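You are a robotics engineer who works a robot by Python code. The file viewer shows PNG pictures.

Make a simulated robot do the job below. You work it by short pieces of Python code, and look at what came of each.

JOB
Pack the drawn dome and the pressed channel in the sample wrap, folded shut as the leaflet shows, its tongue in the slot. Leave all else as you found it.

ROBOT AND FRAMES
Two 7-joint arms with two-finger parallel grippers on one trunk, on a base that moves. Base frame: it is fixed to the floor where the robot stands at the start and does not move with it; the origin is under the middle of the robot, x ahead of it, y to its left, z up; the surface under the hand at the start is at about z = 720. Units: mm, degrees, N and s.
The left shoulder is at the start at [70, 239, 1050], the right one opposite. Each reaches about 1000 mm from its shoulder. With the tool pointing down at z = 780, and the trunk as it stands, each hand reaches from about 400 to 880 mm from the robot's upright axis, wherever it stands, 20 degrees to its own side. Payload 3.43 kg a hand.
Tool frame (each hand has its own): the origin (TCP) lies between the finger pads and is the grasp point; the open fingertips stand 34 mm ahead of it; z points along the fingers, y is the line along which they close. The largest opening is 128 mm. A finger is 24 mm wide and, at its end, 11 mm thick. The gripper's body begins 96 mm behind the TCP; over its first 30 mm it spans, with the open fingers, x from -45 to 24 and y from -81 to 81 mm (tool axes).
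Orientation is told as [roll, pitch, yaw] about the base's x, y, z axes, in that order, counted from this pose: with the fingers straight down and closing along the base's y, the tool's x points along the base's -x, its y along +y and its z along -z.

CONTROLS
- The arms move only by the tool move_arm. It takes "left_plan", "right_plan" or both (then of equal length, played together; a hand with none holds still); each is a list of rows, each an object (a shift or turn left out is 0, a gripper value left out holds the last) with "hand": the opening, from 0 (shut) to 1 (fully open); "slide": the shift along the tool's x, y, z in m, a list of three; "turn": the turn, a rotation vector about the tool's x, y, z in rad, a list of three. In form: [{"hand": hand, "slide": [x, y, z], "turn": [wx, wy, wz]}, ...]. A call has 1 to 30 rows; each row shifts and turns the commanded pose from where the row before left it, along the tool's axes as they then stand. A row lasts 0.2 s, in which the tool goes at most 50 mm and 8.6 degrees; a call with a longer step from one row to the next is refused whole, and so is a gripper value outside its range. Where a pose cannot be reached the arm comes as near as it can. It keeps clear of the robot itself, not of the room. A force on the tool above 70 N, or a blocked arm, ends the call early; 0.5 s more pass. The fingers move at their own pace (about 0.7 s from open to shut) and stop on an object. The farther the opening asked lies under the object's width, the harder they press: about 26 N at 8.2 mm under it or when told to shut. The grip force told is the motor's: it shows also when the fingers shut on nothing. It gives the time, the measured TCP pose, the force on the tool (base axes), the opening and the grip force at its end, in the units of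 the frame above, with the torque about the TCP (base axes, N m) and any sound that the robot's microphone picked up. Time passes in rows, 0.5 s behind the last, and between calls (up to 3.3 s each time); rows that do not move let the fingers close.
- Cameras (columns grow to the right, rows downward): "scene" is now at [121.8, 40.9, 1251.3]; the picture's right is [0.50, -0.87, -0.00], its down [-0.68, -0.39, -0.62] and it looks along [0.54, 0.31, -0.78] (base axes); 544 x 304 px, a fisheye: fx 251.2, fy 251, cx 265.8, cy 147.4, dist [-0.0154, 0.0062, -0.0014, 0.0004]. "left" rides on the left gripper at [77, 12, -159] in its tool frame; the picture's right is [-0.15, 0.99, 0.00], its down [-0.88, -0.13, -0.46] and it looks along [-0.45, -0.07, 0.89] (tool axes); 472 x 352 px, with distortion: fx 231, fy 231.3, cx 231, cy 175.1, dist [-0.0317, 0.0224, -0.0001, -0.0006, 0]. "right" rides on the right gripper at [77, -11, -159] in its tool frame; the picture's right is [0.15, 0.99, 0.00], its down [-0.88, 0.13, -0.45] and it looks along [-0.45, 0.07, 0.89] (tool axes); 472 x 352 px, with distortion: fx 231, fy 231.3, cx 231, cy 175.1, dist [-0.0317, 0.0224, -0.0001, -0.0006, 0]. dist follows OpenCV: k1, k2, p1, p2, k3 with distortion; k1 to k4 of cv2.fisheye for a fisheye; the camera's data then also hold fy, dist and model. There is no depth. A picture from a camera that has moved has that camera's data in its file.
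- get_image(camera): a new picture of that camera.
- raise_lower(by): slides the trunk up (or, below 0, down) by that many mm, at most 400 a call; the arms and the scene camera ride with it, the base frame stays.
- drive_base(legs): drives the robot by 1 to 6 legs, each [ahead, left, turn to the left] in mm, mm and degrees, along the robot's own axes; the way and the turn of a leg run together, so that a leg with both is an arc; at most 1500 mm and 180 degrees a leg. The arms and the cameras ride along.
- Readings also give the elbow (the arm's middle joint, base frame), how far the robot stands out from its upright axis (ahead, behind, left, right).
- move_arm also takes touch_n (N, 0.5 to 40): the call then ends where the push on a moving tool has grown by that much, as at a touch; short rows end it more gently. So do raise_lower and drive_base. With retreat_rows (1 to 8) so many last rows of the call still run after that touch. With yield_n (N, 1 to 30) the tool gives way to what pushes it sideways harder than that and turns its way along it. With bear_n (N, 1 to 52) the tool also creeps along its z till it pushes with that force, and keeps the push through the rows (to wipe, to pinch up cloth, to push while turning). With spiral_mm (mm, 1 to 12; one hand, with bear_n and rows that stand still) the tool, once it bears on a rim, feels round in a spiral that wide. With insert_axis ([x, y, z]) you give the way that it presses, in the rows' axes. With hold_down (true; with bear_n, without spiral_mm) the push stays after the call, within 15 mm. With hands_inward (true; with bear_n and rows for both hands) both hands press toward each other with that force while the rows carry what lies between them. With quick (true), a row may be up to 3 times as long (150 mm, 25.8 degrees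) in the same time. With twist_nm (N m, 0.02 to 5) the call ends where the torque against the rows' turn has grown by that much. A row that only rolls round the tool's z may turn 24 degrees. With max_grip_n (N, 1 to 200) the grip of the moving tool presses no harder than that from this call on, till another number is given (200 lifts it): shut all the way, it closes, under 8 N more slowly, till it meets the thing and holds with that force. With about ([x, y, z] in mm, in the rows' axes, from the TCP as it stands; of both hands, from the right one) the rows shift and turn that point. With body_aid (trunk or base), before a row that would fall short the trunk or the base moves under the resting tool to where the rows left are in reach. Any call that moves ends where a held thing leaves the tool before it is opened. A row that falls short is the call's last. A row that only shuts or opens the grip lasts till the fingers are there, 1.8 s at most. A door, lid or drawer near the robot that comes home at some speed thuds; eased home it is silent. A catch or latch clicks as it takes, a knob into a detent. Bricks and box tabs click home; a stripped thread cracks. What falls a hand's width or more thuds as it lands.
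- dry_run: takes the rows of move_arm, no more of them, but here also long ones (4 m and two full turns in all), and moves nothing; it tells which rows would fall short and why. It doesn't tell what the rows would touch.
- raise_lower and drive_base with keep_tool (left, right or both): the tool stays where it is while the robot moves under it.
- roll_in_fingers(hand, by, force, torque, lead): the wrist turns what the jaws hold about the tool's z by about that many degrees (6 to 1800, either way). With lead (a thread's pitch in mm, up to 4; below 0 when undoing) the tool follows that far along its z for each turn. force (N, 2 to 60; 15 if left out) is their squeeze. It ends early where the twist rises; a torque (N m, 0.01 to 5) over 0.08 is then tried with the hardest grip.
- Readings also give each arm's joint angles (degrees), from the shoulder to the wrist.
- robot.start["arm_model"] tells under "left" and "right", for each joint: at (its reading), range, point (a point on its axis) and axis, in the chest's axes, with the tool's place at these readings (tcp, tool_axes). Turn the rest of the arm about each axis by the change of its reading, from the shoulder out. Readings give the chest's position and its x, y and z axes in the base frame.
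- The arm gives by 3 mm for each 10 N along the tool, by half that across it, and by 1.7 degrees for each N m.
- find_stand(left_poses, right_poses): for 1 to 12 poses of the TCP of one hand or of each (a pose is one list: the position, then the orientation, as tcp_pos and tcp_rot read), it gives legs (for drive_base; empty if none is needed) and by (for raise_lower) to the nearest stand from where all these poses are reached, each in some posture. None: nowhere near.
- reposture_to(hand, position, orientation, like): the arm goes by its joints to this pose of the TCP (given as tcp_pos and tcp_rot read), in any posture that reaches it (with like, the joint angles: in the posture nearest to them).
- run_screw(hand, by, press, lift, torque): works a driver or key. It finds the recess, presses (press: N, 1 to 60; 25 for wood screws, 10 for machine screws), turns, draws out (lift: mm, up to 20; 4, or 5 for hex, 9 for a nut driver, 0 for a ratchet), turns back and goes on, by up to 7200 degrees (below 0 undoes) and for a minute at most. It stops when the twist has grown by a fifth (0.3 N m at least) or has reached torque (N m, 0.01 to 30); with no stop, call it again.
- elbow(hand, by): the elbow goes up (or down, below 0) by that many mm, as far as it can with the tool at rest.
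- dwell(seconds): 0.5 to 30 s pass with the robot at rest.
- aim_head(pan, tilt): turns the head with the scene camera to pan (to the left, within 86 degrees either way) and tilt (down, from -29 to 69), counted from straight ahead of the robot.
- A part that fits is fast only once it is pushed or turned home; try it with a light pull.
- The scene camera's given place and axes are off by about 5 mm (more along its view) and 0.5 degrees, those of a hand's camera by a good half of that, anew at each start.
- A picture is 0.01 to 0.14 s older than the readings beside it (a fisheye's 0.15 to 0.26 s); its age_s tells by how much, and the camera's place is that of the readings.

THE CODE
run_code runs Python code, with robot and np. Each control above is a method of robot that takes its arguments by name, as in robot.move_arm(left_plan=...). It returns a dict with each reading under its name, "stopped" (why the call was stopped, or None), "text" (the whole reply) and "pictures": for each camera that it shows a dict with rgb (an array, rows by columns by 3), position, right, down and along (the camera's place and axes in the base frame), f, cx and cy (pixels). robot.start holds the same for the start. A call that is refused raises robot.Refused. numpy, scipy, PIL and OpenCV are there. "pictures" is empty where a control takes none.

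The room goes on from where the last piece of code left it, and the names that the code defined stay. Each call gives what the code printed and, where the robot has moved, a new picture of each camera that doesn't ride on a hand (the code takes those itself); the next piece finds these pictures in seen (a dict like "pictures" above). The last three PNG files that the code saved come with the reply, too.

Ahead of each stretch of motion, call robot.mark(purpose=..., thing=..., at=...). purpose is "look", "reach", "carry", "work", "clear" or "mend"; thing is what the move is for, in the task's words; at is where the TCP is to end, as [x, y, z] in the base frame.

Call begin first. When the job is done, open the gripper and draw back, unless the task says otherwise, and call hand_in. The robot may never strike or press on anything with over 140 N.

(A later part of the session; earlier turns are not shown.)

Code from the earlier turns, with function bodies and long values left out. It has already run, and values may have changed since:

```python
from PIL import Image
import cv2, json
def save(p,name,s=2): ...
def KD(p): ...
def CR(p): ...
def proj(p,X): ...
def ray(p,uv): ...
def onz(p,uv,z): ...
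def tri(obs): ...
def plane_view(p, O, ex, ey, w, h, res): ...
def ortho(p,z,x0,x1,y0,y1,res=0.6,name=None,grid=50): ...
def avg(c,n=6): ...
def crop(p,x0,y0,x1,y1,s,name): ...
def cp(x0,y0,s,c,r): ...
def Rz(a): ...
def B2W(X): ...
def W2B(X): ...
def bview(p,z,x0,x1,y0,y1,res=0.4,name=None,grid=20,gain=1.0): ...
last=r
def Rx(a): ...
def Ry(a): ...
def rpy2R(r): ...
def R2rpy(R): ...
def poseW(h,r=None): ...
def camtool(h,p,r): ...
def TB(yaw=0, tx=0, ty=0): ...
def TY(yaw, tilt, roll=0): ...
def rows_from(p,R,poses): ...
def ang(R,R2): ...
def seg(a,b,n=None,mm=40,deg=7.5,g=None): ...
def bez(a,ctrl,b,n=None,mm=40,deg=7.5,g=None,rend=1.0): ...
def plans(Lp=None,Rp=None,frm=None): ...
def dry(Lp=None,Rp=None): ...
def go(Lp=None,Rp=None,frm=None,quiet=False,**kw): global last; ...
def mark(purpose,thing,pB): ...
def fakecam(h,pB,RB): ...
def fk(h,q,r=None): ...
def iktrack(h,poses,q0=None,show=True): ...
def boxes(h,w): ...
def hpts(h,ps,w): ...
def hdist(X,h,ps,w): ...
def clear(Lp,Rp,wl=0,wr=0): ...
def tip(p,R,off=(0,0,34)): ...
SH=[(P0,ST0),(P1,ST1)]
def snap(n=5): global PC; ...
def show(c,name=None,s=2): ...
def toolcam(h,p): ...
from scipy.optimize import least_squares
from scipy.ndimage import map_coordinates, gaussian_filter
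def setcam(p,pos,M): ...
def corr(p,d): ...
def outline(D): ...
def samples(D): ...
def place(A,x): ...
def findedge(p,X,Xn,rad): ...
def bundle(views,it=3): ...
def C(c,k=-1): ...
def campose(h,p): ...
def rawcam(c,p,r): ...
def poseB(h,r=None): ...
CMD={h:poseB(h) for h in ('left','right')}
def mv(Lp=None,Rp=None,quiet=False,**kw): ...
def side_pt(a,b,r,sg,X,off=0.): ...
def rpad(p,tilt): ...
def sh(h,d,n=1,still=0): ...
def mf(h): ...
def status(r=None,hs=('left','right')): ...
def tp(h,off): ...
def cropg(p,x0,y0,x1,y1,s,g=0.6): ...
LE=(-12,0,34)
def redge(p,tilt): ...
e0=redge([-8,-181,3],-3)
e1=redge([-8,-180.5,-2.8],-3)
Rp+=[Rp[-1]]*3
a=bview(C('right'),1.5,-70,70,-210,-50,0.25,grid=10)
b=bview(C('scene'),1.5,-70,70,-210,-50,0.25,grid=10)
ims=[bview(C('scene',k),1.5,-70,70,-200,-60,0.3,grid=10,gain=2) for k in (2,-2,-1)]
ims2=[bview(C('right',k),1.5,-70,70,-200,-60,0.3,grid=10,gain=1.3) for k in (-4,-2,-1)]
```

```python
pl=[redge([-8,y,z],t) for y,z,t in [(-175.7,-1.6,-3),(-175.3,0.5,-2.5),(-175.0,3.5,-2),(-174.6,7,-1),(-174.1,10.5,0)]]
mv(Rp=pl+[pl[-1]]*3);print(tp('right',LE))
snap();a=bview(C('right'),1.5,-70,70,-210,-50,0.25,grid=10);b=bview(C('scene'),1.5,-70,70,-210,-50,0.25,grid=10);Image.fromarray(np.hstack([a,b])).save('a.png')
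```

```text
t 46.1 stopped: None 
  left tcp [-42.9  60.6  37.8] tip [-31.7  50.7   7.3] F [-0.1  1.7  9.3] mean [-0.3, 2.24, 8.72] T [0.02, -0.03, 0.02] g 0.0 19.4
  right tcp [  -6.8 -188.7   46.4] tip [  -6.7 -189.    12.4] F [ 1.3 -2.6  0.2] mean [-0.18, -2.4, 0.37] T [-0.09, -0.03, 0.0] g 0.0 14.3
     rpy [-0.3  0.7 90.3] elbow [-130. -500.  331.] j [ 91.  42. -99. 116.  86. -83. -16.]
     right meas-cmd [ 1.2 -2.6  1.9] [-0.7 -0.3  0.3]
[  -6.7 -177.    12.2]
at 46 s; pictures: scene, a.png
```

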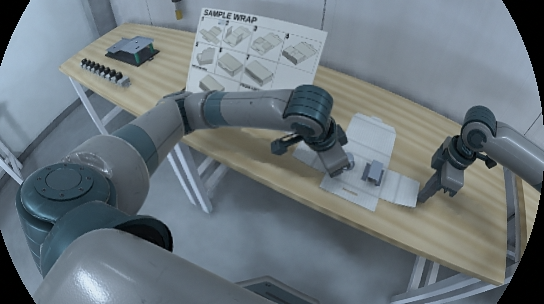

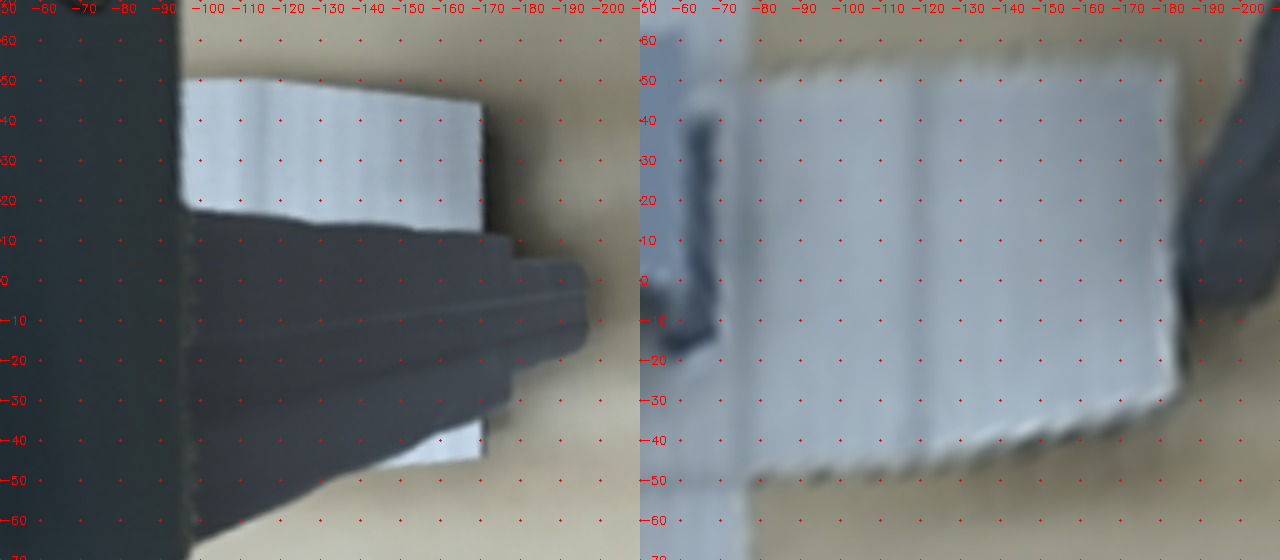

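```python
STT=dict(x=-0.5,y=0.5,th=0.,aR=0.,bR=0.,aL=0.,bL=0.,f=0.,k=0.,l=0.,p=0.,t=0.)
def model(s):
    G={};z0=1.0
    G['floor']=[(-51,-76,z0),(51,-76,z0),(51,76,z0),(-51,76,z0)]
    def chain(o,d,e,items):
        o=np.array(o,float);d=np.array(d,float);e=np.array(e,float);tot=0
        for name,an,L,prof in items:
            tot+=an;u=d*np.cos(np.radians(tot))+np.array([0,0,1.])*np.sin(np.radians(tot))
            G[name]=[o+u*r+e*w for r,w in prof]+[o+u*r-e*w for r,w in prof[::-1]];o=o+u*L
    for n,sg in (('R',-1),('L',1)):
        chain((0,76*sg,z0),(0,sg,0),(1,0,0),[('wall'+n,s['a'+n],42.1,[(0,49),(42.1,49)]),('flap'+n,s['b'+n],60,[(0,49),(60,41.1)])])
    chain((-51,0,z0),(-1,0,0),(0,1,0),[('slot',s['f'],0,[(16.2,21.3),(21.8,21.3)]),('front',0,42.7,[(0,76),(42.7,76)])])
    chain((51,0,z0),(1,0,0),(0,1,0),[('back',s['k'],44,[(0,76),(44,76)]),('lid',s['l'],104,[(0,76),(104,76)]),('lip',s['p'],24.6,[(0,76),(24.6,65)]),('tongue',s['t'],14.2,[(0,20.5),(6,20.5),(14.2,14.5)])])
    return {k:np.array(v,float)@Rz(s['th']).T+[s['x'],s['y'],0] for k,v in G.items()}
def overlay(c,s=None,name=None,k=-1,size=700,only=None,draw=True):
    s=s or STT;cam=C(c,k);G=model(s)
    if only: G={n:G[n] for n in only}
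    U=proj(cam,B2W(np.vstack(list(G.values()))));H,Wd=cam['rgb'].shape[:2]
    x0,y0=np.maximum(U.min(0)-15,0).astype(int);x1,y1=np.minimum(U.max(0)+15,[Wd,H]).astype(int)
    sc=size/max(x1-x0,y1-y0);im=cv2.resize(cam['rgb'][y0:y1,x0:x1],None,fx=sc,fy=sc,interpolation=cv2.INTER_CUBIC)
    if draw:
      for n,Q in G.items():
        for i in range(len(Q)):
            a,b=Q[i],Q[(i+1)%len(Q)];m=max(2,int(np.linalg.norm(b-a)/5)+1)
            for q in (proj(cam,B2W(np.linspace(a,b,m)))-[x0,y0]+.5)*sc-.5: cv2.circle(im,(int(round(q[0])),int(round(q[1]))),1,(255,0,0),-1)
    out=np.zeros((size+1,size+1,3),np.uint8);out[:im.shape[0],:im.shape[1]]=im
    if name: Image.fromarray(out).save(name)
    return out
def hidden(X,o,G,own,hands):
    d=X-o;hid=np.zeros(len(X),bool)
    for n,Q in G.items():
        if n=='slot': continue
        nn=np.cross(Q[1]-Q[0],Q[-1]-Q[0]);nn/=np.linalg.norm(nn);t=((Q[0]-o)@nn)/(d@nn+1e-12);Pp=o+d*t[:,None]
        ins=np.ones(len(X),bool)
        for i in range(len(Q)):
            e=Q[(i+1)%len(Q)]-Q[i];ins&=(np.cross(e/np.linalg.norm(e),Pp-Q[i])@nn)>-1.5
        hid|=ins&((1-t)*np.linalg.norm(d,axis=1)>3)&(t>0)&(own!=n)
    for h,ps,w,self_ in hands:
        oo=(o-ps[0])@ps[1];dd=d@ps[1]+1e-9
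        for b in boxes(h,w)[:5 if self_ else 7]:
            b=np.array(b,float)+[-3,3];t0=(b[:,0]-oo)/dd;t1=(b[:,1]-oo)/dd
            lo=np.minimum(t0,t1).max(1);hi=np.maximum(t0,t1).min(1);hid|=(lo<hi)&(hi>0)&(lo<1.0)
    return hid
def esamp(s):
    G=model(s);G0=model(dict(STT,x=0,y=0,th=0,aR=0,bR=0,aL=0,bL=0,f=0,k=0,l=0,p=0,t=0));X=[];T=[];own=[]
    for n,Q in G.items():
        for i in range(len(Q)):
            j=(i+1)%len(Q);L=np.linalg.norm(G0[n][j]-G0[n][i])
            if L<8 or (j==0 and n not in('floor','slot')): continue
            for t in np.arange(3,L-2.5,4)/L: X.append(Q[i]+(Q[j]-Q[i])*t);T.append((Q[j]-Q[i])/L);own.append(n)
    return np.array(X),np.array(T),np.array(own),G
def fit(keys,cams=('scene','left','right'),rads=(5,3,2,1.5),k=-1,**init):
    s=dict(STT,**init);s0=dict(s)
    for rad in rads:
        X,T,own,G=esamp(s);obs=[]
        for c in cams:
            cam=C(c,k);hands=[(h,campose(h,SH[k][0][h]),SH[k][1][h+'_grip_width'],h==c) for h in('left','right')]
            ok=~hidden(X,W2B(cam['position']),G,own,hands)
            uv=proj(cam,B2W(X));tt=proj(cam,B2W(X+T))-uv;tt/=np.linalg.norm(tt,axis=1)[:,None]+1e-9;nn=np.c_[-tt[:,1],tt[:,0]]
            im=cam['rgb'].astype(float);Bc=im[...,2];H,Wd=Bc.shape;rr=rad*(0.6 if c=='scene' else 1.3);ss=np.arange(-rr-2,rr+2.01,.25);o=[]
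            for i in np.where(ok)[0]:
                q=uv[i]+ss[:,None]*nn[i]
                if q.min()<1 or q[:,0].max()>Wd-2 or q[:,1].max()>H-2: continue
                g=np.abs(np.gradient(gaussian_filter(map_coordinates(Bc,[q[:,1],q[:,0]],order=1),2)));m=np.argmax(g[6:-6])+6
                if g[m]<1.8 or m==6 or m==len(g)-7: continue
                w=np.clip(g[m-5:m+6]-.5*g[m],0,None);o.append((i,uv[i]+nn[i]*(w@ss[m-5:m+6]/w.sum()),nn[i]))
            if o: obs.append((cam,[np.array(z) for z in zip(*o)]))
        def res(v):
            Xw=B2W(esamp(dict(s,**dict(zip(keys,v))))[0])
            return np.concatenate([((proj(cam,Xw[o[0]])-o[1])*o[2]).sum(1) for cam,o in obs]+[(v-[s0[q] for q in keys])/10])
        r=least_squares(res,[s[q] for q in keys],loss='cauchy',f_scale=max(.5,rad/3),diff_step=None);s.update(zip(keys,r.x))
    sd=np.sqrt(np.diag(np.linalg.inv(r.jac.T@r.jac+1e-9*np.eye(len(keys)))))
    print('fit',{q:(round(float(s[q]),1),round(float(e),1)) for q,e in zip(keys,sd)},[len(o[0]) for _,o in obs],'med',np.median(np.abs(r.fun)).round(2))
    STT.update(s)
def ov(name='a.png',cams=('scene','left','right'),size=560,**kw): Image.fromarray(np.hstack([overlay(c,size=size,**kw) for c in cams])).save(name)
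fit(['x','y','th','aR','bR'],aR=5,bR=8)
pl=[]
for a_,b_ in [(7,13),(10,20),(13,30),(16,42)]:
    p=side_pt(a_,b_,60,-1,-8)+[0,2.2,-7];pl.append(redge(p,0))
mv(Rp=pl+[pl[-1]]*3);print(tp('right',LE))
snap();fit(['x','y','th','aR','bR'],aR=16,bR=42);ov()
```

```text
fit {'x': (0.9, 0.1), 'y': (-0.3, 0.2), 'th': (-0.2, 0.1), 'aR': (4.9, 1.5), 'bR': (7.0, 2.6)} [330, 219, 19] med 0.3
t 47.6 stopped: None 
  left tcp [-42.9  60.7  37.8] tip [-31.7  50.7   7.3] F [-0.9  1.4  8.5] mean [-0.18, 1.33, 8.55] T [0.03, -0.03, 0.0] g 0.0 19.0
  right tcp [  -7.2 -157.3   93.6] tip [  -7.  -157.7   59.6] F [ 0.5 -1.4  0.2] mean [-0.02, -0.88, 0.3] T [-0.06, -0.01, 0.0] g 0.0 15.0
     rpy [-0.3  0.6 90.2] elbow [-118. -472.  362.] j [ 95.  38. -97. 116.  92. -85. -13.]
     right meas-cmd [ 0.8 -0.1  3.1] [-0.6 -0.3  0.2]
[  -7.1 -145.7   59.5]
fit {'x': (0.9, 0.1), 'y': (-0.3, 0.3), 'th': (-0.0, 0.1), 'aR': (10.8, 0.8), 'bR': (53.4, 1.3)} [328, 208, 87] med 0.35
at 48 s; pictures: scene, a.png
```

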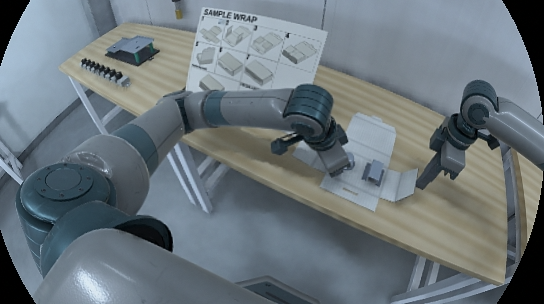

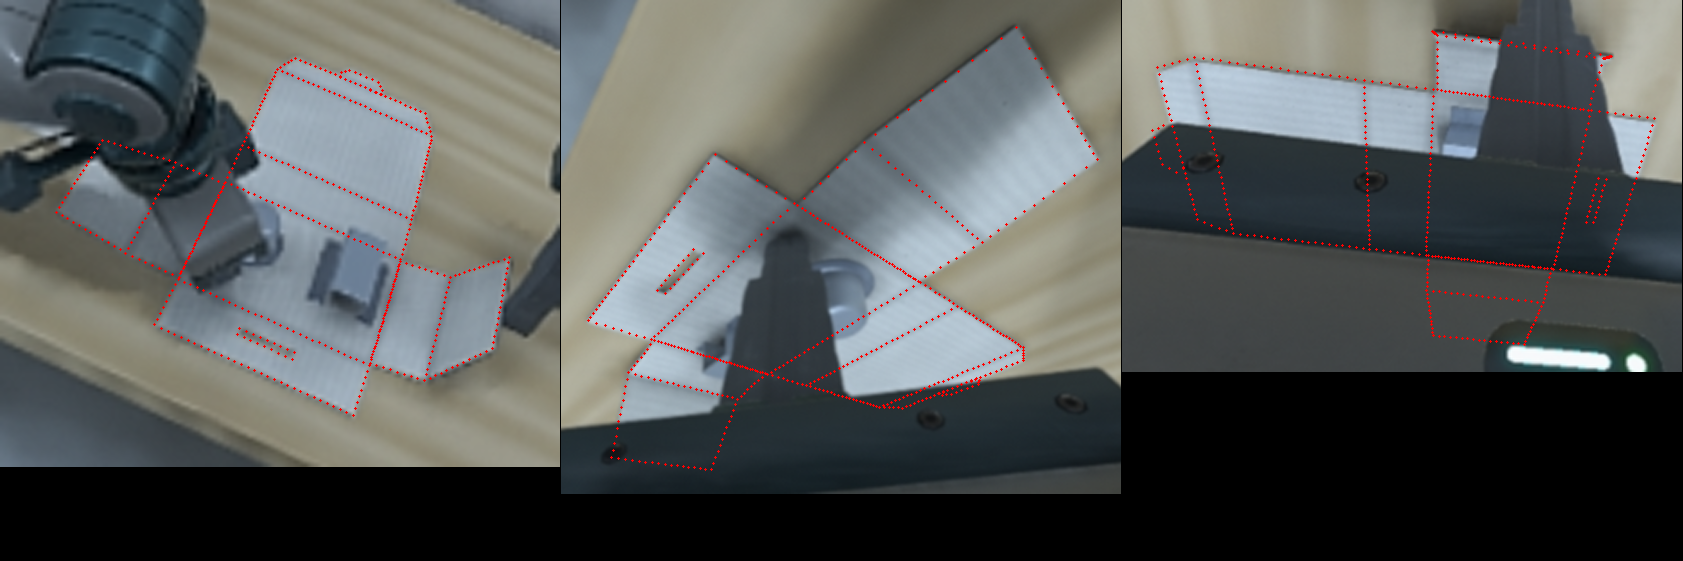

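```python
YC=0.3;OFF=np.array([0,0.5,-2.5])
pl=[redge(side_pt(a_,b_,r_,-1,-7,0.9)+OFF,0) for a_,b_,r_ in [(11,66,53),(11,79,49),(13,90,46),(20,98,44),(32,101,44),(44,102,44),(56,102,44),(67,102,44),(77,102,44)]]
HE=(12,0,34)
fin=tip(side_pt(102,94,20,-1,-7,0.9),TY(90,0),HE)
clear([poseB('left')],pl+[fin],0,0)
mark('work','fold the right side of the sample wrap',fin[0])
mv(Rp=pl+[pl[-1]]*2);print(tp('right',LE),tp('right',HE))
snap();fit(['x','y','th','aR','bR'],aR=77,bR=102);ov()
```

```text
min clearance hand-hand, L-leaflet, R-leaflet, L z, R z: [ 13.1  98.9 188.6   2.   37.6]
t 49.9 stopped: None 
  left tcp [-42.8  60.8  37.8] tip [-31.7  50.7   7.3] F [-0.8  0.7  7.9] mean [-0.05, 0.53, 8.01] T [0.02, 0.0, 0.0] g 0.0 19.0
  right tcp [ -5.7 -53.   76.8] tip [ -5.5 -53.3  42.8] F [-0.9 -0.2  0. ] mean [0.14, 0.06, 0.3] T [0.02, -0.01, 0.0] g 0.0 14.8
     rpy [-0.2  0.4 90.3] elbow [ -68. -383.  352.] j [ 94.  24. -97. 110.  91. -84.  -5.]
     right meas-cmd [ 1.3 -0.3  1.5] [-0.4 -0.2  0.3]
[ -5.6 -41.3  42.7] [ -5.5 -65.3  42.9]
fit {'x': (0.8, 0.1), 'y': (-0.2, 0.2), 'th': (-0.1, 0.1), 'aR': (80.7, 0.6), 'bR': (93.5, 1.4)} [190, 187, 72] med 0.42
at 50 s; pictures: scene, a.png
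```

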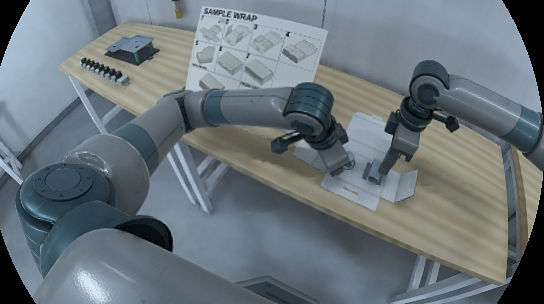

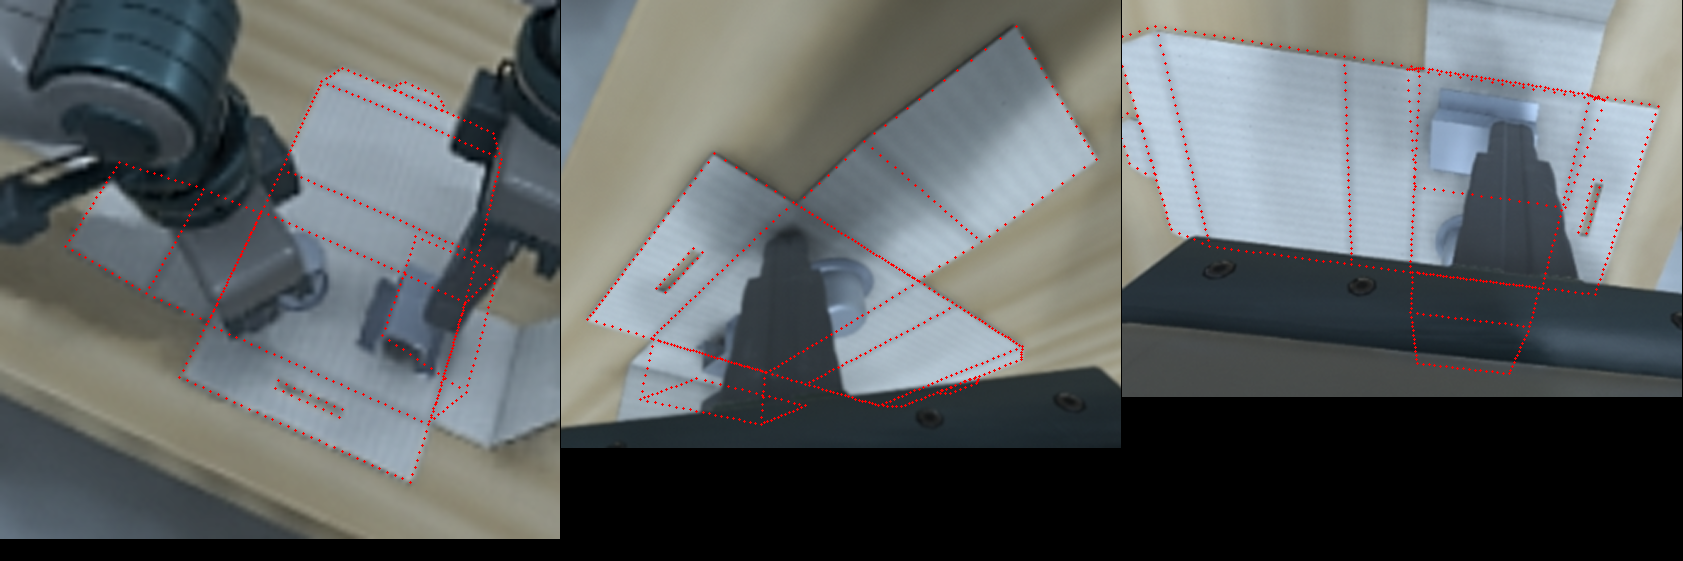

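```python
fit(['x','y','th','aR','bR'],aR=4,bR=45,rads=(8,5,3,2,1.5));ov()
crop(PC['scene'],330,130,440,220,8,'b.png')
for q in pl: print(q[0]+q[1]@LE)
```

```text
fit {'x': (0.7, 0.1), 'y': (-0.1, 0.1), 'th': (-0.2, 0.1), 'aR': (1.3, 0.5), 'bR': (61.5, 0.6)} [257, 210, 143] med 0.39
[  -7.  -129.4   58. ]
[  -7.  -117.5   55.6]
[  -7.  -106.8   53. ]
[ -7.  -95.   52.2]
[ -7.  -81.6  53.7]
[ -7.  -69.6  53.2]
[ -7.  -58.3  50.8]
[ -7.  -48.7  46.6]
[ -7.  -40.7  41.3]
at 50 s; pictures: a.png, b.png
```

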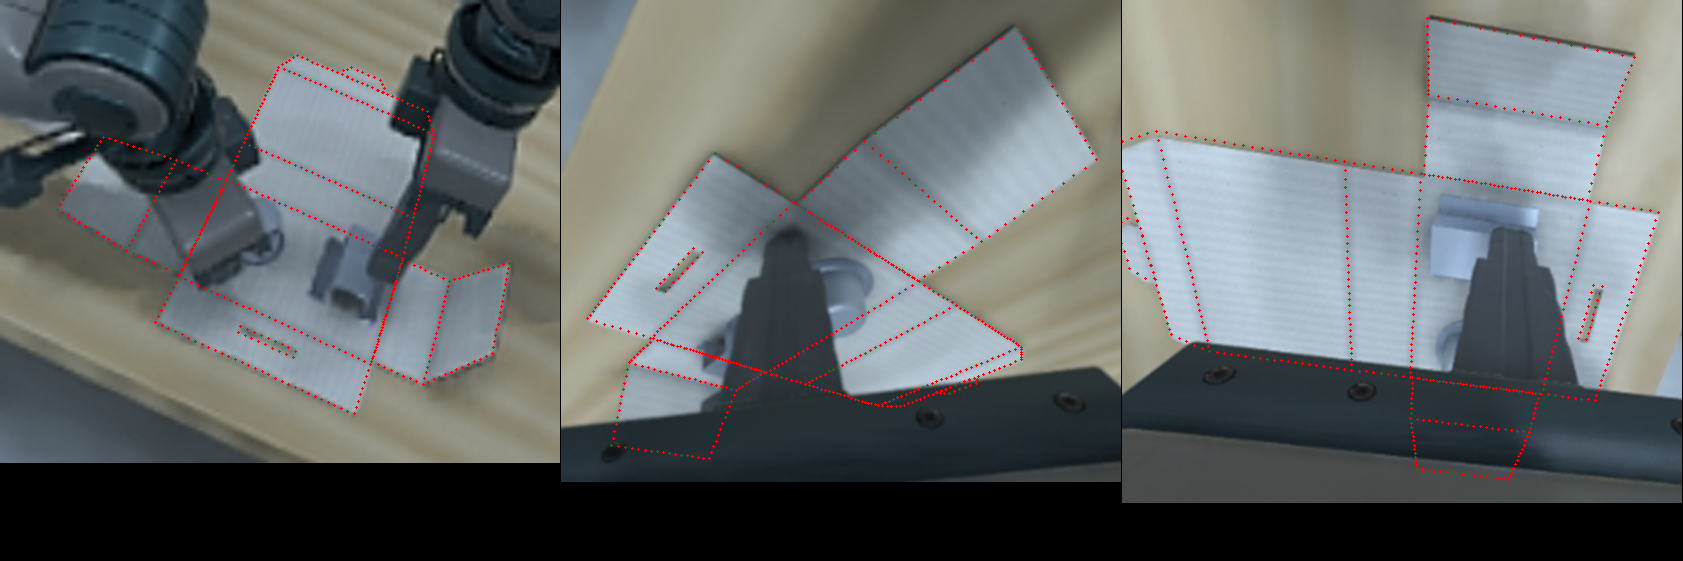

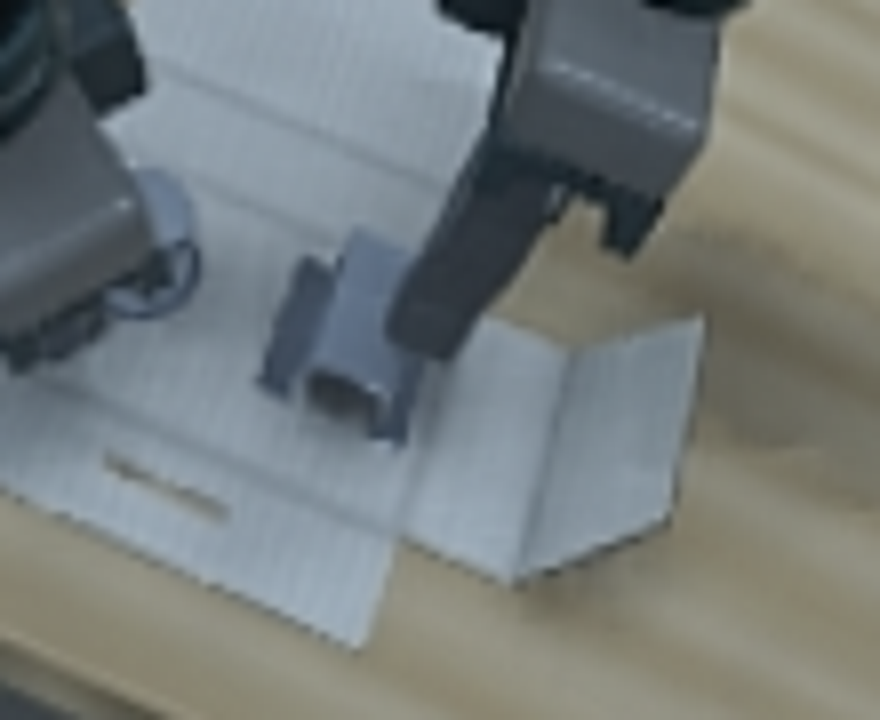

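```python
YC=0.
def dw(s=2.0):
    global last
    last=robot.dwell(seconds=s);print('dwell L',mf('left'),'R',mf('right'));return np.array(mf('left')),np.array(mf('right'))
B0=dw()
OFF=np.array([0,0.5,-2.0])
e1=redge(side_pt(1.3,61.5,19,-1,-7,3)+OFF,32)
a=CMD['right'];la=a[0]+a[1]@LE
way=[((-7,-65,58),4),((-7,-95,71),9),((-7,-125,74),15),((-7,-150,68),21),((-7,-157,54),27),((-7,-147,37),32),((-7,-135,22),32)]
Rp=[redge(p,t) for p,t in way]+[e1,redge(side_pt(3,68,19,-1,-7,.9)+OFF,32),redge(side_pt(6,75,19,-1,-7,.9)+OFF,32)]
iktrack('right',[e1]);dry(Rp=Rp)
mark('mend','right side flap of the sample wrap',Rp[-1][0])
mv(Rp=Rp);print(tp('right',LE));dw()
snap();fit(['x','y','th','aR','bR'],aR=6,bR=72);ov()
```

```text
dwell L [-0.25, 0.6, 8.27] R [0.05, -0.1, 0.01]
right err 0.0 0.0 q [ 79.  53. -89. 114.  98. -58. -34.] elbow [-196. -561.  271.] wrist [  -7. -282.  238.]
every row is in reach
t 54.4 stopped: None 
  left tcp [-42.8  60.5  37.8] tip [-31.6  50.6   7.3] F [-0.5  3.5  8.3] mean None T [0.06, -0.01, 0.01] g 0.0 19.0
  right tcp [  -7.1 -151.9   45.6] tip [  -7.  -134.2   16.6] F [-0.3 -0.2  0.8] mean None T [-0.02, 0.01, 0.0] g 0.0 15.0
     rpy [ -0.5 -31.5  90.5] elbow [-193. -555.  275.] j [ 79.  53. -88. 115.  96. -59. -33.]
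     right meas-cmd [-0.1 -2.4  1.1] [-0.5 -0.4  0.3]
[  -7.1 -123.9   22.9]
dwell L [-0.36, 1.92, 8.29] R [-0.12, -0.44, -0.2]
fit {'x': (1.0, 0.1), 'y': (-0.2, 0.1), 'th': (-0.0, 0.1), 'aR': (5.5, 0.5), 'bR': (72.4, 1.0)} [331, 221, 125] med 0.4
at 56 s; pictures: scene, a.png
```

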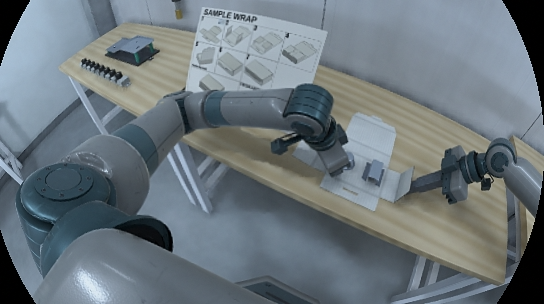

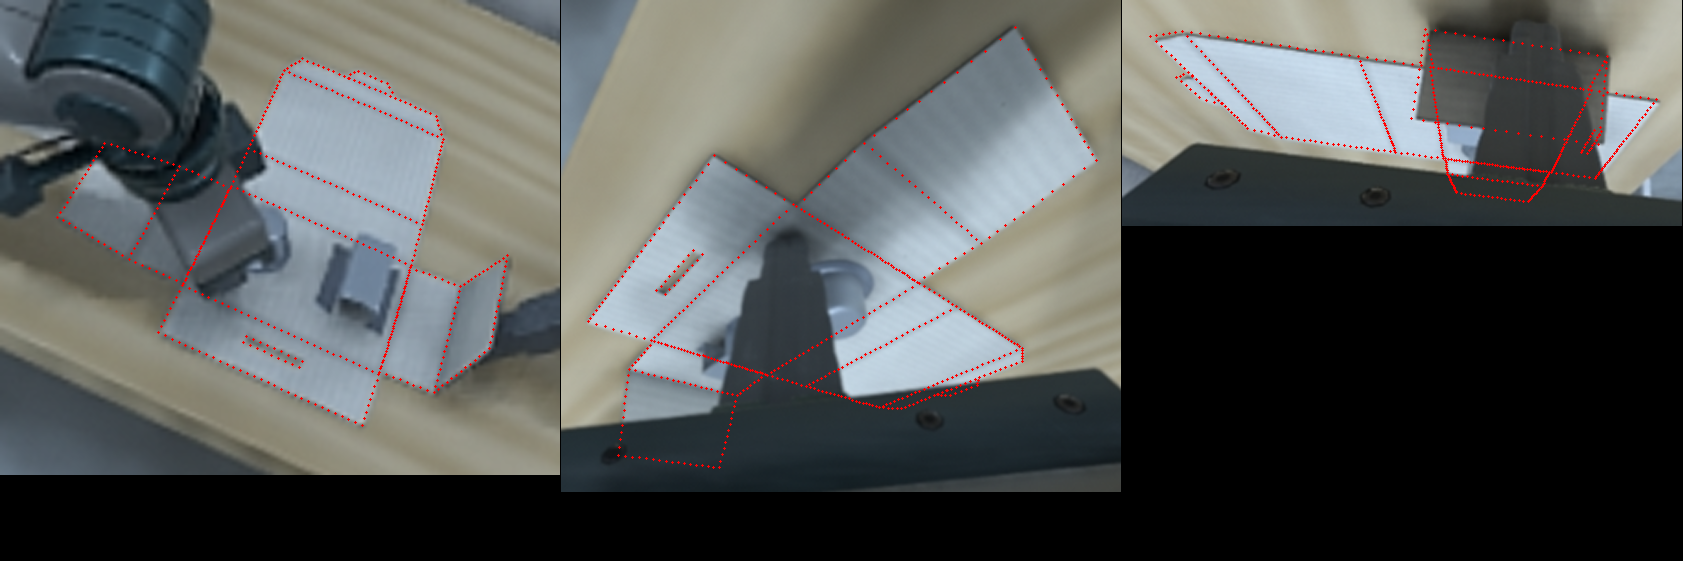

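```python
OFF=np.array([0,1.5,-1.2])
Rp=[redge(side_pt(a_,b_,r_,-1,-7,.9)+OFF,t) for a_,b_,r_,t in [(14,72,18,32),(24,70,18,31),(35,70,17,30),(46,70,17,28)]]
mark('work','fold the right side of the sample wrap',Rp[-1][0])
mv(Rp=Rp);print(tp('right',LE));dw(1.5)
snap();fit(['x','y','th','aR','bR'],aR=44,bR=74,rads=(8,5,3,2,1.5));ov()
```

```text
t 57.7 stopped: None 
  left tcp [-42.8  60.5  37.8] tip [-31.6  50.6   7.2] F [0.  1.7 8.3] mean None T [0.07, -0.04, 0.0] g 0.0 19.2
  right tcp [  -7.2 -125.4   70.5] tip [  -7.  -109.7   40.3] F [1.1 0.1 0.6] mean None T [-0.04, -0.01, 0.0] g 0.0 15.0
     rpy [ -0.4 -27.5  90. ] elbow [-164. -532.  298.] j [ 84.  48. -90. 116.  95. -62. -24.]
     right meas-cmd [-0.2 -1.6  0.3] [-0.5 -0.3 -0.1]
[ -7.  -99.   45.9]
dwell L [0.0, 1.25, 8.4] R [-0.06, -0.43, -0.11]
fit {'x': (1.0, 0.1), 'y': (-0.2, 0.1), 'th': (-0.0, 0.1), 'aR': (10.5, 0.4), 'bR': (108.7, 0.8)} [324, 216, 208] med 0.48
at 59 s; pictures: scene, a.png
```

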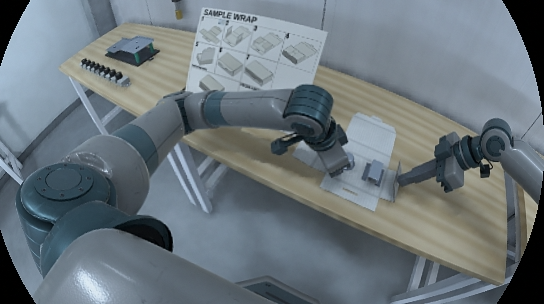

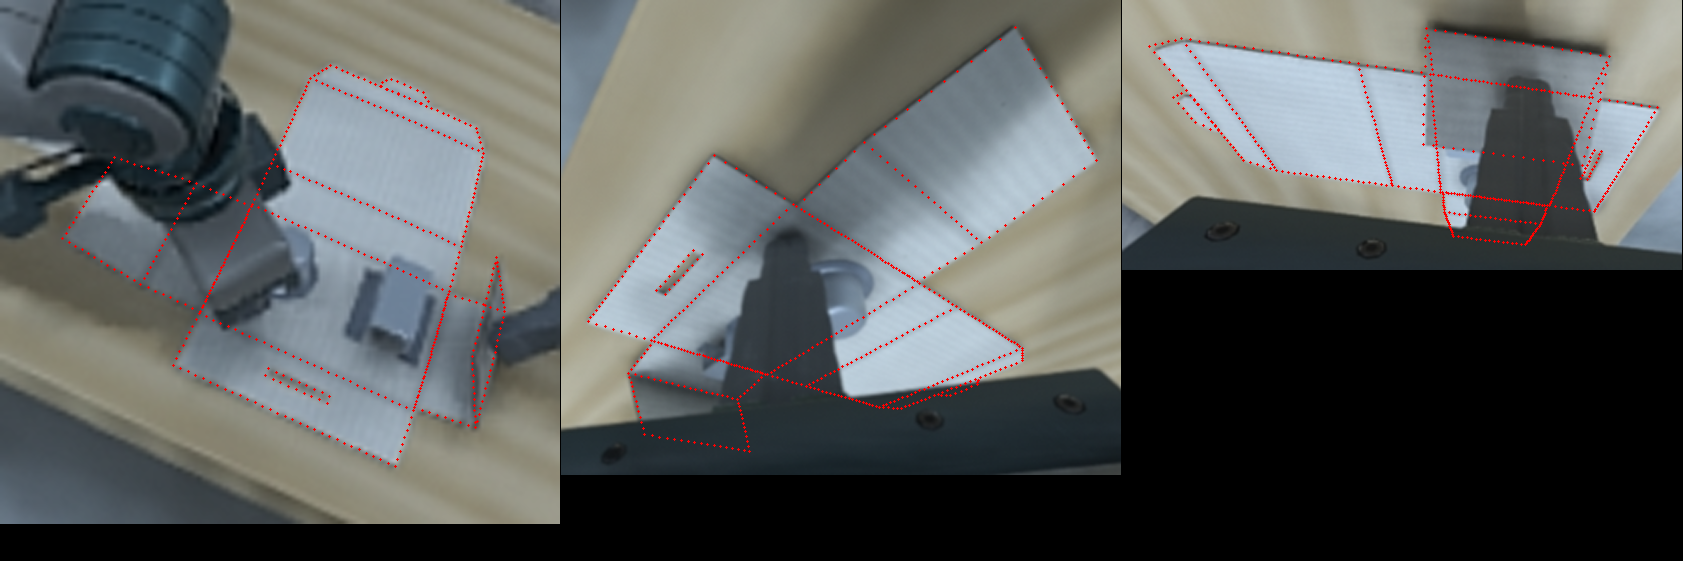

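```python
Rp=[redge(p,t) for p,t in [((-7,-108,35),21),((-7,-116,23),14),((-7,-120,11),7),((-7,-121,3),1),((-7,-121,-2.8),0),((-7,-118.5,-2.8),0),((-7,-116.5,-2.8),0)]]
mv(Rp=Rp+[Rp[-1]]*3);print(tp('right',LE))
```

```text
t 61.3 stopped: None 
  left tcp [-42.8  60.5  37.7] tip [-31.6  50.5   7.2] F [0.7 1.5 8.4] mean [0.3, 1.62, 7.99] T [0.04, -0.0, -0.01] g 0.0 18.4
  right tcp [  -6.1 -130.    33.8] tip [  -6.1 -130.4   -0.2] F [-1.8 -5.7  4.8] mean [-1.16, -4.77, 4.5] T [-0.09, 0.01, 0.01] g 0.0 14.8
     rpy [-0.1  0.7 90.3] elbow [-100. -448.  324.] j [  90.   34. -100.  113.   86.  -82.  -10.]
     right meas-cmd [ 0.9 -1.5  2.6] [-0.7 -0.1  0.3]
[  -6.1 -118.4   -0.3]
at 61 s; pictures: scene
```

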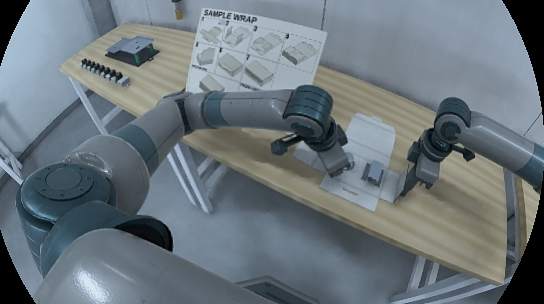

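```python
def wall_pt(a,r,sg,X,off=0.9):
    a=np.radians(a);return np.array([X,YC+sg*(76+r*np.cos(a)+off*np.sin(a)),1+r*np.sin(a)-off*np.cos(a)])
Rp=[redge(wall_pt(a_,42.6,-1,-7)+[0,pre_,dz],t) for a_,pre_,dz,t in [(0,3.3,-2.4,0),(3,3.5,-2,1),(8,3.5,-2,3),(14,3.5,-2,7),(21,3.5,-2,12),(28,3.5,-2.3,17),(35,3.5,-2.8,22)]]
mv(Rp=Rp+[Rp[-1]]*3);print(tp('right',LE))
snap();fit(['x','y','th','aR','bR'],aR=35,bR=64,rads=(8,5,3,2,1.5));ov()
```

```text
t 63.4 stopped: None 
  left tcp [-42.9  60.7  37.8] tip [-31.7  50.7   7.3] F [-0.4  2.7  8.2] mean [-0.06, 2.54, 8.31] T [0.04, -0.01, 0.01] g 0.0 19.5
  right tcp [  -7.4 -134.2   50. ] tip [  -7.1 -121.8   18.3] F [ 0.2 -1.  -1.4] mean [-0.06, -0.9, -0.38] T [-0.09, 0.02, -0.01] g 0.0 15.2
     rpy [ -0.6 -21.4  90.1] elbow [-156. -524.  298.] j [ 84.  46. -92. 116.  90. -66. -21.]
     right meas-cmd [-0.4 -2.4  1. ] [-0.6 -0.5 -0.1]
[  -7.1 -110.6   22.7]
fit {'x': (0.8, 0.1), 'y': (-0.0, 0.1), 'th': (-0.1, 0.1), 'aR': (34.3, 0.5), 'bR': (62.2, 0.9)} [315, 212, 110] med 0.4
at 63 s; pictures: scene, a.png
```

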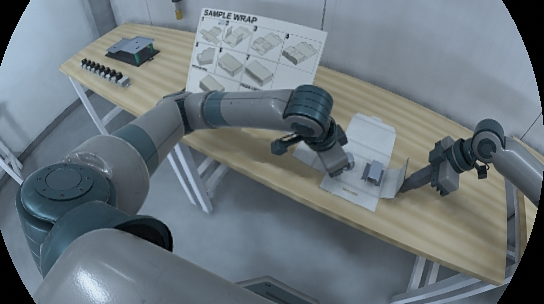

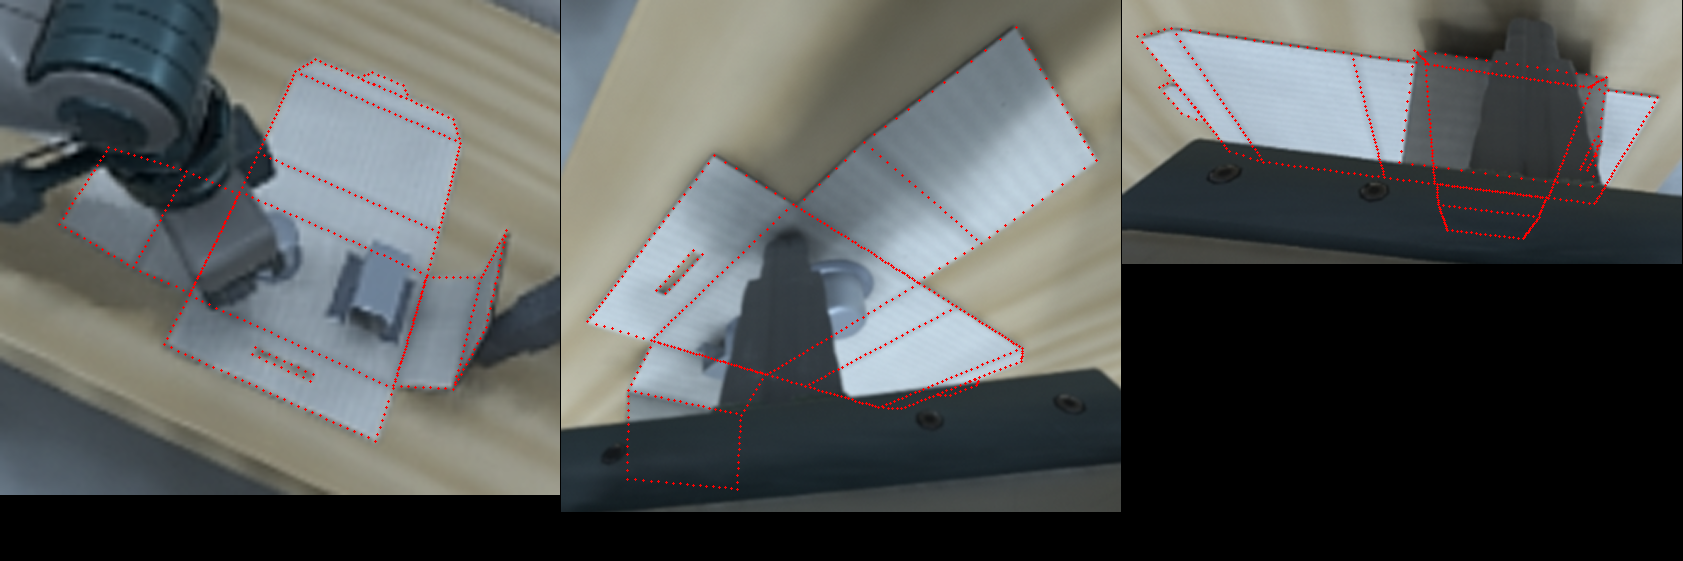

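```python
Rp=[redge(wall_pt(a_,r_,-1,-7)+[0,1.8,-1.2],t) for a_,r_,t in [(39,38,27),(48,35,28),(62,33,27),(78,32,25),(94,32,23),(108,32,21),(120,32,20),(120,32,20)]]
mv(Rp=Rp+[Rp[-1]]*2);print(tp('right',LE))
snap();fit(['x','y','th','aR','bR'],aR=120,bR=62);A=overlay('scene',size=560)
Rp=[redge(p,20) for p in [(-7,-72,38),(-7,-86,50),(-7,-90,68),(-7,-84,84)]]
mv(Rp=Rp)
snap();fit(['x','y','th','aR','bR'],aR=65,bR=62,rads=(10,6,3,2,1.5));ov();Image.fromarray(A).save('b.png')
```

```text
t 65.5 stopped: None 
  left tcp [-42.8  60.7  37.8] tip [-31.7  50.8   7.2] F [-1.   2.3  8.5] mean [-0.86, 1.69, 8.62] T [0.03, 0.01, -0.05] g 0.0 19.2
  right tcp [ -6.9 -82.4  57.3] tip [ -6.6 -71.2  25.2] F [ 0.6 -0.8  0.1] mean [0.76, -0.6, 0.34] T [-0.06, -0.01, 0.01] g 0.0 14.6
     rpy [ -0.4 -19.3  90. ] elbow [-121. -481.  303.] j [ 86.  39. -93. 115.  89. -68. -14.]
     right meas-cmd [ 0.1 -0.5  1.5] [-0.7 -0.4 -0.1]
[ -6.6 -59.9  29.2]
fit {'x': (0.7, 0.1), 'y': (-0.1, 0.1), 'th': (-0.2, 0.1), 'aR': (119.4, 0.7), 'bR': (61.1, 1.5)} [304, 220, 138] med 0.42
t 66.8 stopped: None 
  left tcp [-42.8  60.7  37.7] tip [-31.7  50.7   7.2] F [-0.3  1.8  9. ] mean None T [0.04, -0.02, -0.03] g 0.0 18.9
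  right tcp [  -6.3 -108.5  112.3] tip [ -6.1 -97.3  80.2] F [-0.8  0.1 -0.1] mean None T [0.02, -0.03, 0.02] g 0.0 14.9
     rpy [ -0.4 -19.3  90.2] elbow [-134. -500.  337.] j [ 90.  42. -89. 116.  96. -72. -17.]
     right meas-cmd [ 0.7 -1.6  0.5] [-0.7 -0.4  0.1]
fit {'x': (0.9, 0.1), 'y': (-0.1, 0.1), 'th': (0.0, 0.1), 'aR': (58.4, 0.4), 'bR': (72.3, 1.0)} [299, 200, 227] med 0.53
at 67 s; pictures: scene, a.png, b.png
```

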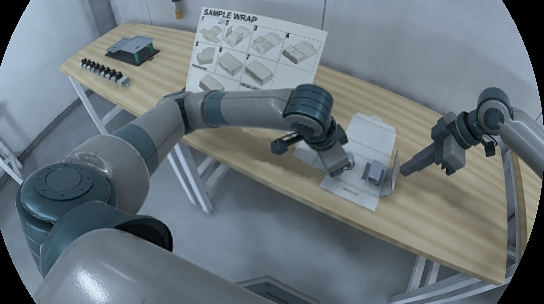

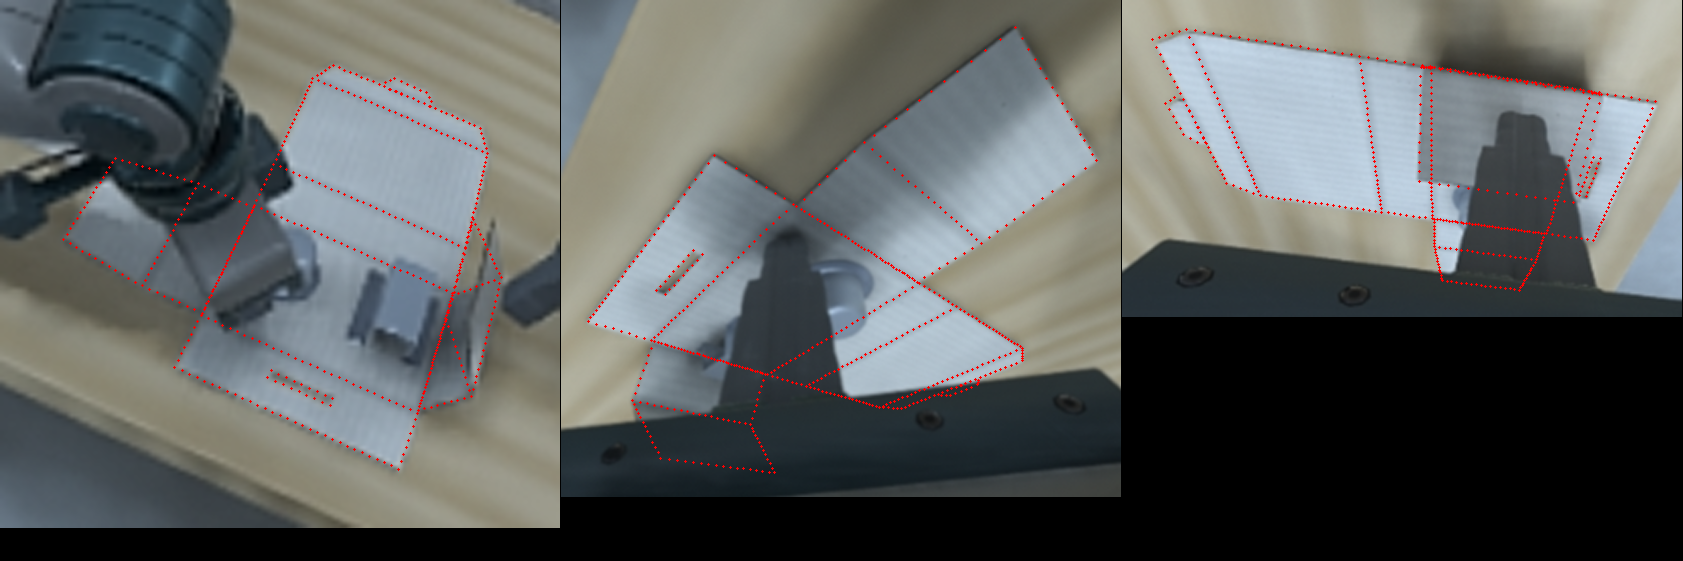

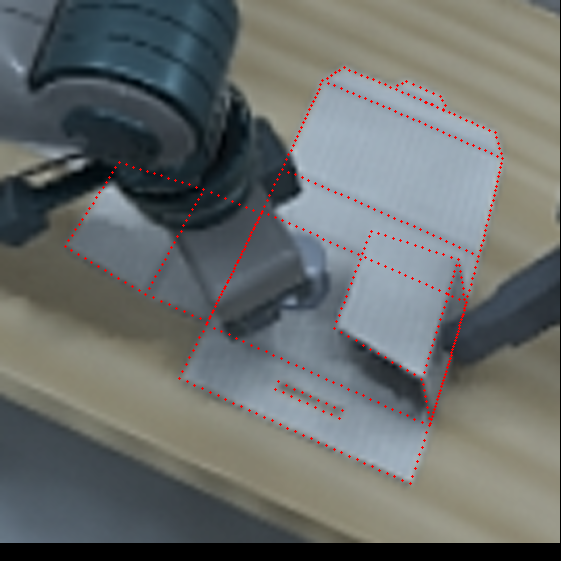

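```python
fit(['aR','bR'],aR=55,bR=61.5,rads=(3,2,1.5))
def rheel(p,tilt): return tip(p,TY(90,tilt),HE)
OFF=np.array([0,1.0,-1.0]);XH=24
h0=rheel(side_pt(62,70,33,-1,XH,3)+OFF,40)
Rp=seg(CMD['right'],h0,n=3)+[rheel(side_pt(a_,b_,33,-1,XH,.9)+OFF,40) for a_,b_ in [(69,77),(77,86),(85,96),(90,102),(91,104.5)]]
clear([poseB('left')],Rp,0,0);dry(Rp=Rp)
mark('work','fold the right side flap in and hold it',Rp[-1][0])
mv(Rp=Rp+[Rp[-1]]*3);print(tp('right',HE))
snap();fit(['x','y','th','aR','bR'],aR=91,bR=104);ov()
```

```text
fit {'aR': (58.5, 0.4), 'bR': (57.8, 0.9)} [331, 200, 230] med 0.53
min clearance hand-hand, L-leaflet, R-leaflet, L z, R z: [ 81.8  98.8 220.9   1.9  34.2]
every row is in reach
t 69.1 stopped: None 
  left tcp [-42.8  60.6  37.7] tip [-31.6  50.6   7.2] F [-0.2  1.3  8.5] mean [-0.54, 1.65, 8.54] T [0.0, -0.02, -0.02] g 0.0 19.6
  right tcp [ 25.6 -55.9  70.1] tip [ 25.8 -34.3  43.9] F [0.  0.4 0.9] mean [0.44, 0.28, 0.46] T [0.0, 0.0, -0.02] g 0.0 14.7
     rpy [ -0.6 -39.4  90.5] elbow [-139. -504.  264.] j [ 78.  43. -86. 110.  98. -54. -30.]
     right meas-cmd [ 1.6 -1.   2.1] [-0.6 -0.4  0.1]
[ 25.8 -43.6  36.2]
fit {'x': (0.9, 0.1), 'y': (-0.1, 0.1), 'th': (0.0, 0.1), 'aR': (94.4, 0.6), 'bR': (99.5, 0.5)} [266, 222, 239] med 0.61
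at 69 s; pictures: scene, a.png
```

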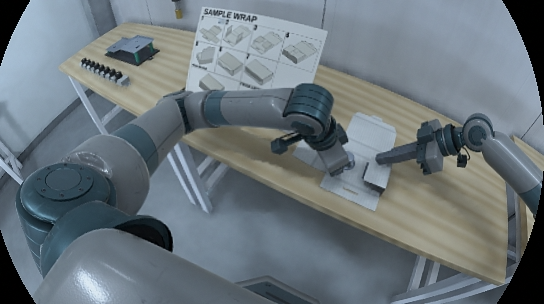

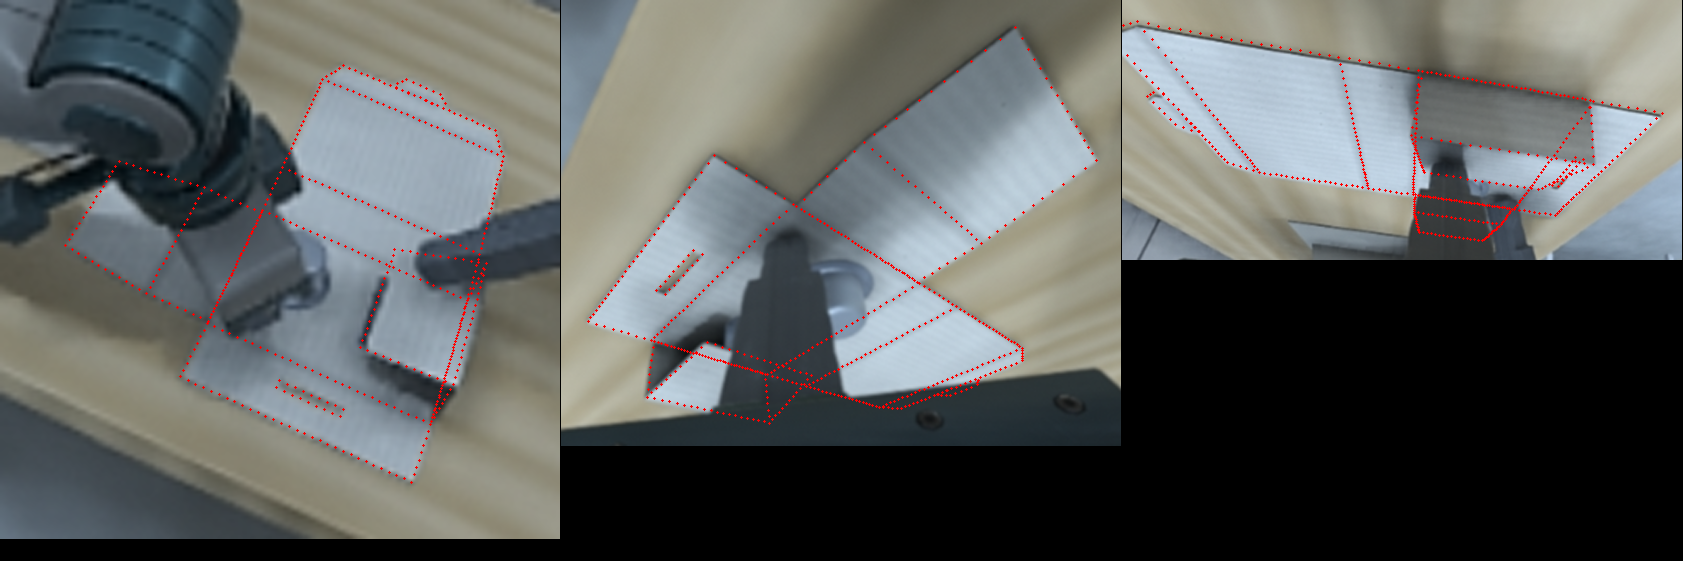

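```python
LP=np.array([[13+0.475*z,y,z] for z in np.arange(0,290,10) for y in np.arange(197,620,10)])
mv(Rp=sh('right',[0,-1,-6.5],3,3));print(tp('right',HE))
def ledge(p,tilt): return tip(p,TY(-90,tilt),LE)
XL=-26
e0=ledge([XL,183,8],-3);a=CMD['left']
Lp=bez(a,[a[0]+[-5,10,45],e0[0]+[0,0,35]],e0,n=9)
clear(Lp,[poseB('right')],0,0);dry(Lp=Lp);iktrack('left',[e0])
if mf('right')[2]>6:
    mark('reach','left side flap of the sample wrap',e0[0]+[0,0,-8])
    mv(Lp=Lp+[Lp[-1]]*2);print(tp('left',LE))
    snap();fit(['x','y','th','aR','bR']);ov()
```

```text
t 70.4 stopped: None 
  left tcp [-42.9  60.6  37.7] tip [-31.7  50.6   7.2] F [0.6 1.2 8. ] mean [0.35, 1.12, 7.81] T [-0.0, -0.04, 0.0] g 0.0 19.0
  right tcp [ 25.6 -55.7  67.2] tip [ 25.8 -33.9  41.1] F [-1.   1.5  8.5] mean [-0.35, 2.22, 8.1] T [0.18, -0.0, 0.0] g 0.0 14.7
     rpy [ -0.7 -39.9  90.6] elbow [-143. -503.  260.] j [ 78.  43. -85. 109.  98. -53. -30.]
     right meas-cmd [1.6 0.2 5.7] [-0.1 -0.5  0.1]
[ 25.9 -43.1  33.4]
min clearance hand-hand, L-leaflet, R-leaflet, L z, R z: [ 88.   21.7 221.7   8.   33.3]
every row is in reach
left err 0.0 0.0 q [  69.   40.  -71.  118.   77. -105.  -16.] elbow [-144.  491.  214.] wrist [-26. 181. 278.]
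t 72.7 stopped: None 
  left tcp [-26.6 192.7  42.8] tip [-26.5 194.3   8.9] F [ 0.1  0.2 -0.3] mean [0.1, -0.06, -0.76] T [0.03, 0.0, -0.01] g 0.0 18.5
     rpy [  0.2   2.8 -90.1] elbow [-142.  498.  244.] j [  74.   41.  -77.  119.   79. -100.  -14.]
  right tcp [ 25.3 -56.3  65.7] tip [ 25.4 -34.6  39.5] F [0.5 1.6 5.1] mean [-0.2, 1.28, 6.47] T [0.15, -0.06, -0.02] g 0.0 15.1
     left meas-cmd [-0.6 -0.5  0.2] [-0.2 -0.2 -0.1]
[-26.6 182.4   8.3]
fit {'x': (0.3, 0.2), 'y': (1.9, 0.2), 'th': (0.1, 0.1), 'aR': (80.2, 0.5), 'bR': (115.2, 0.8)} [383, 26, 265] med 0.6
at 73 s; pictures: scene, a.png
```

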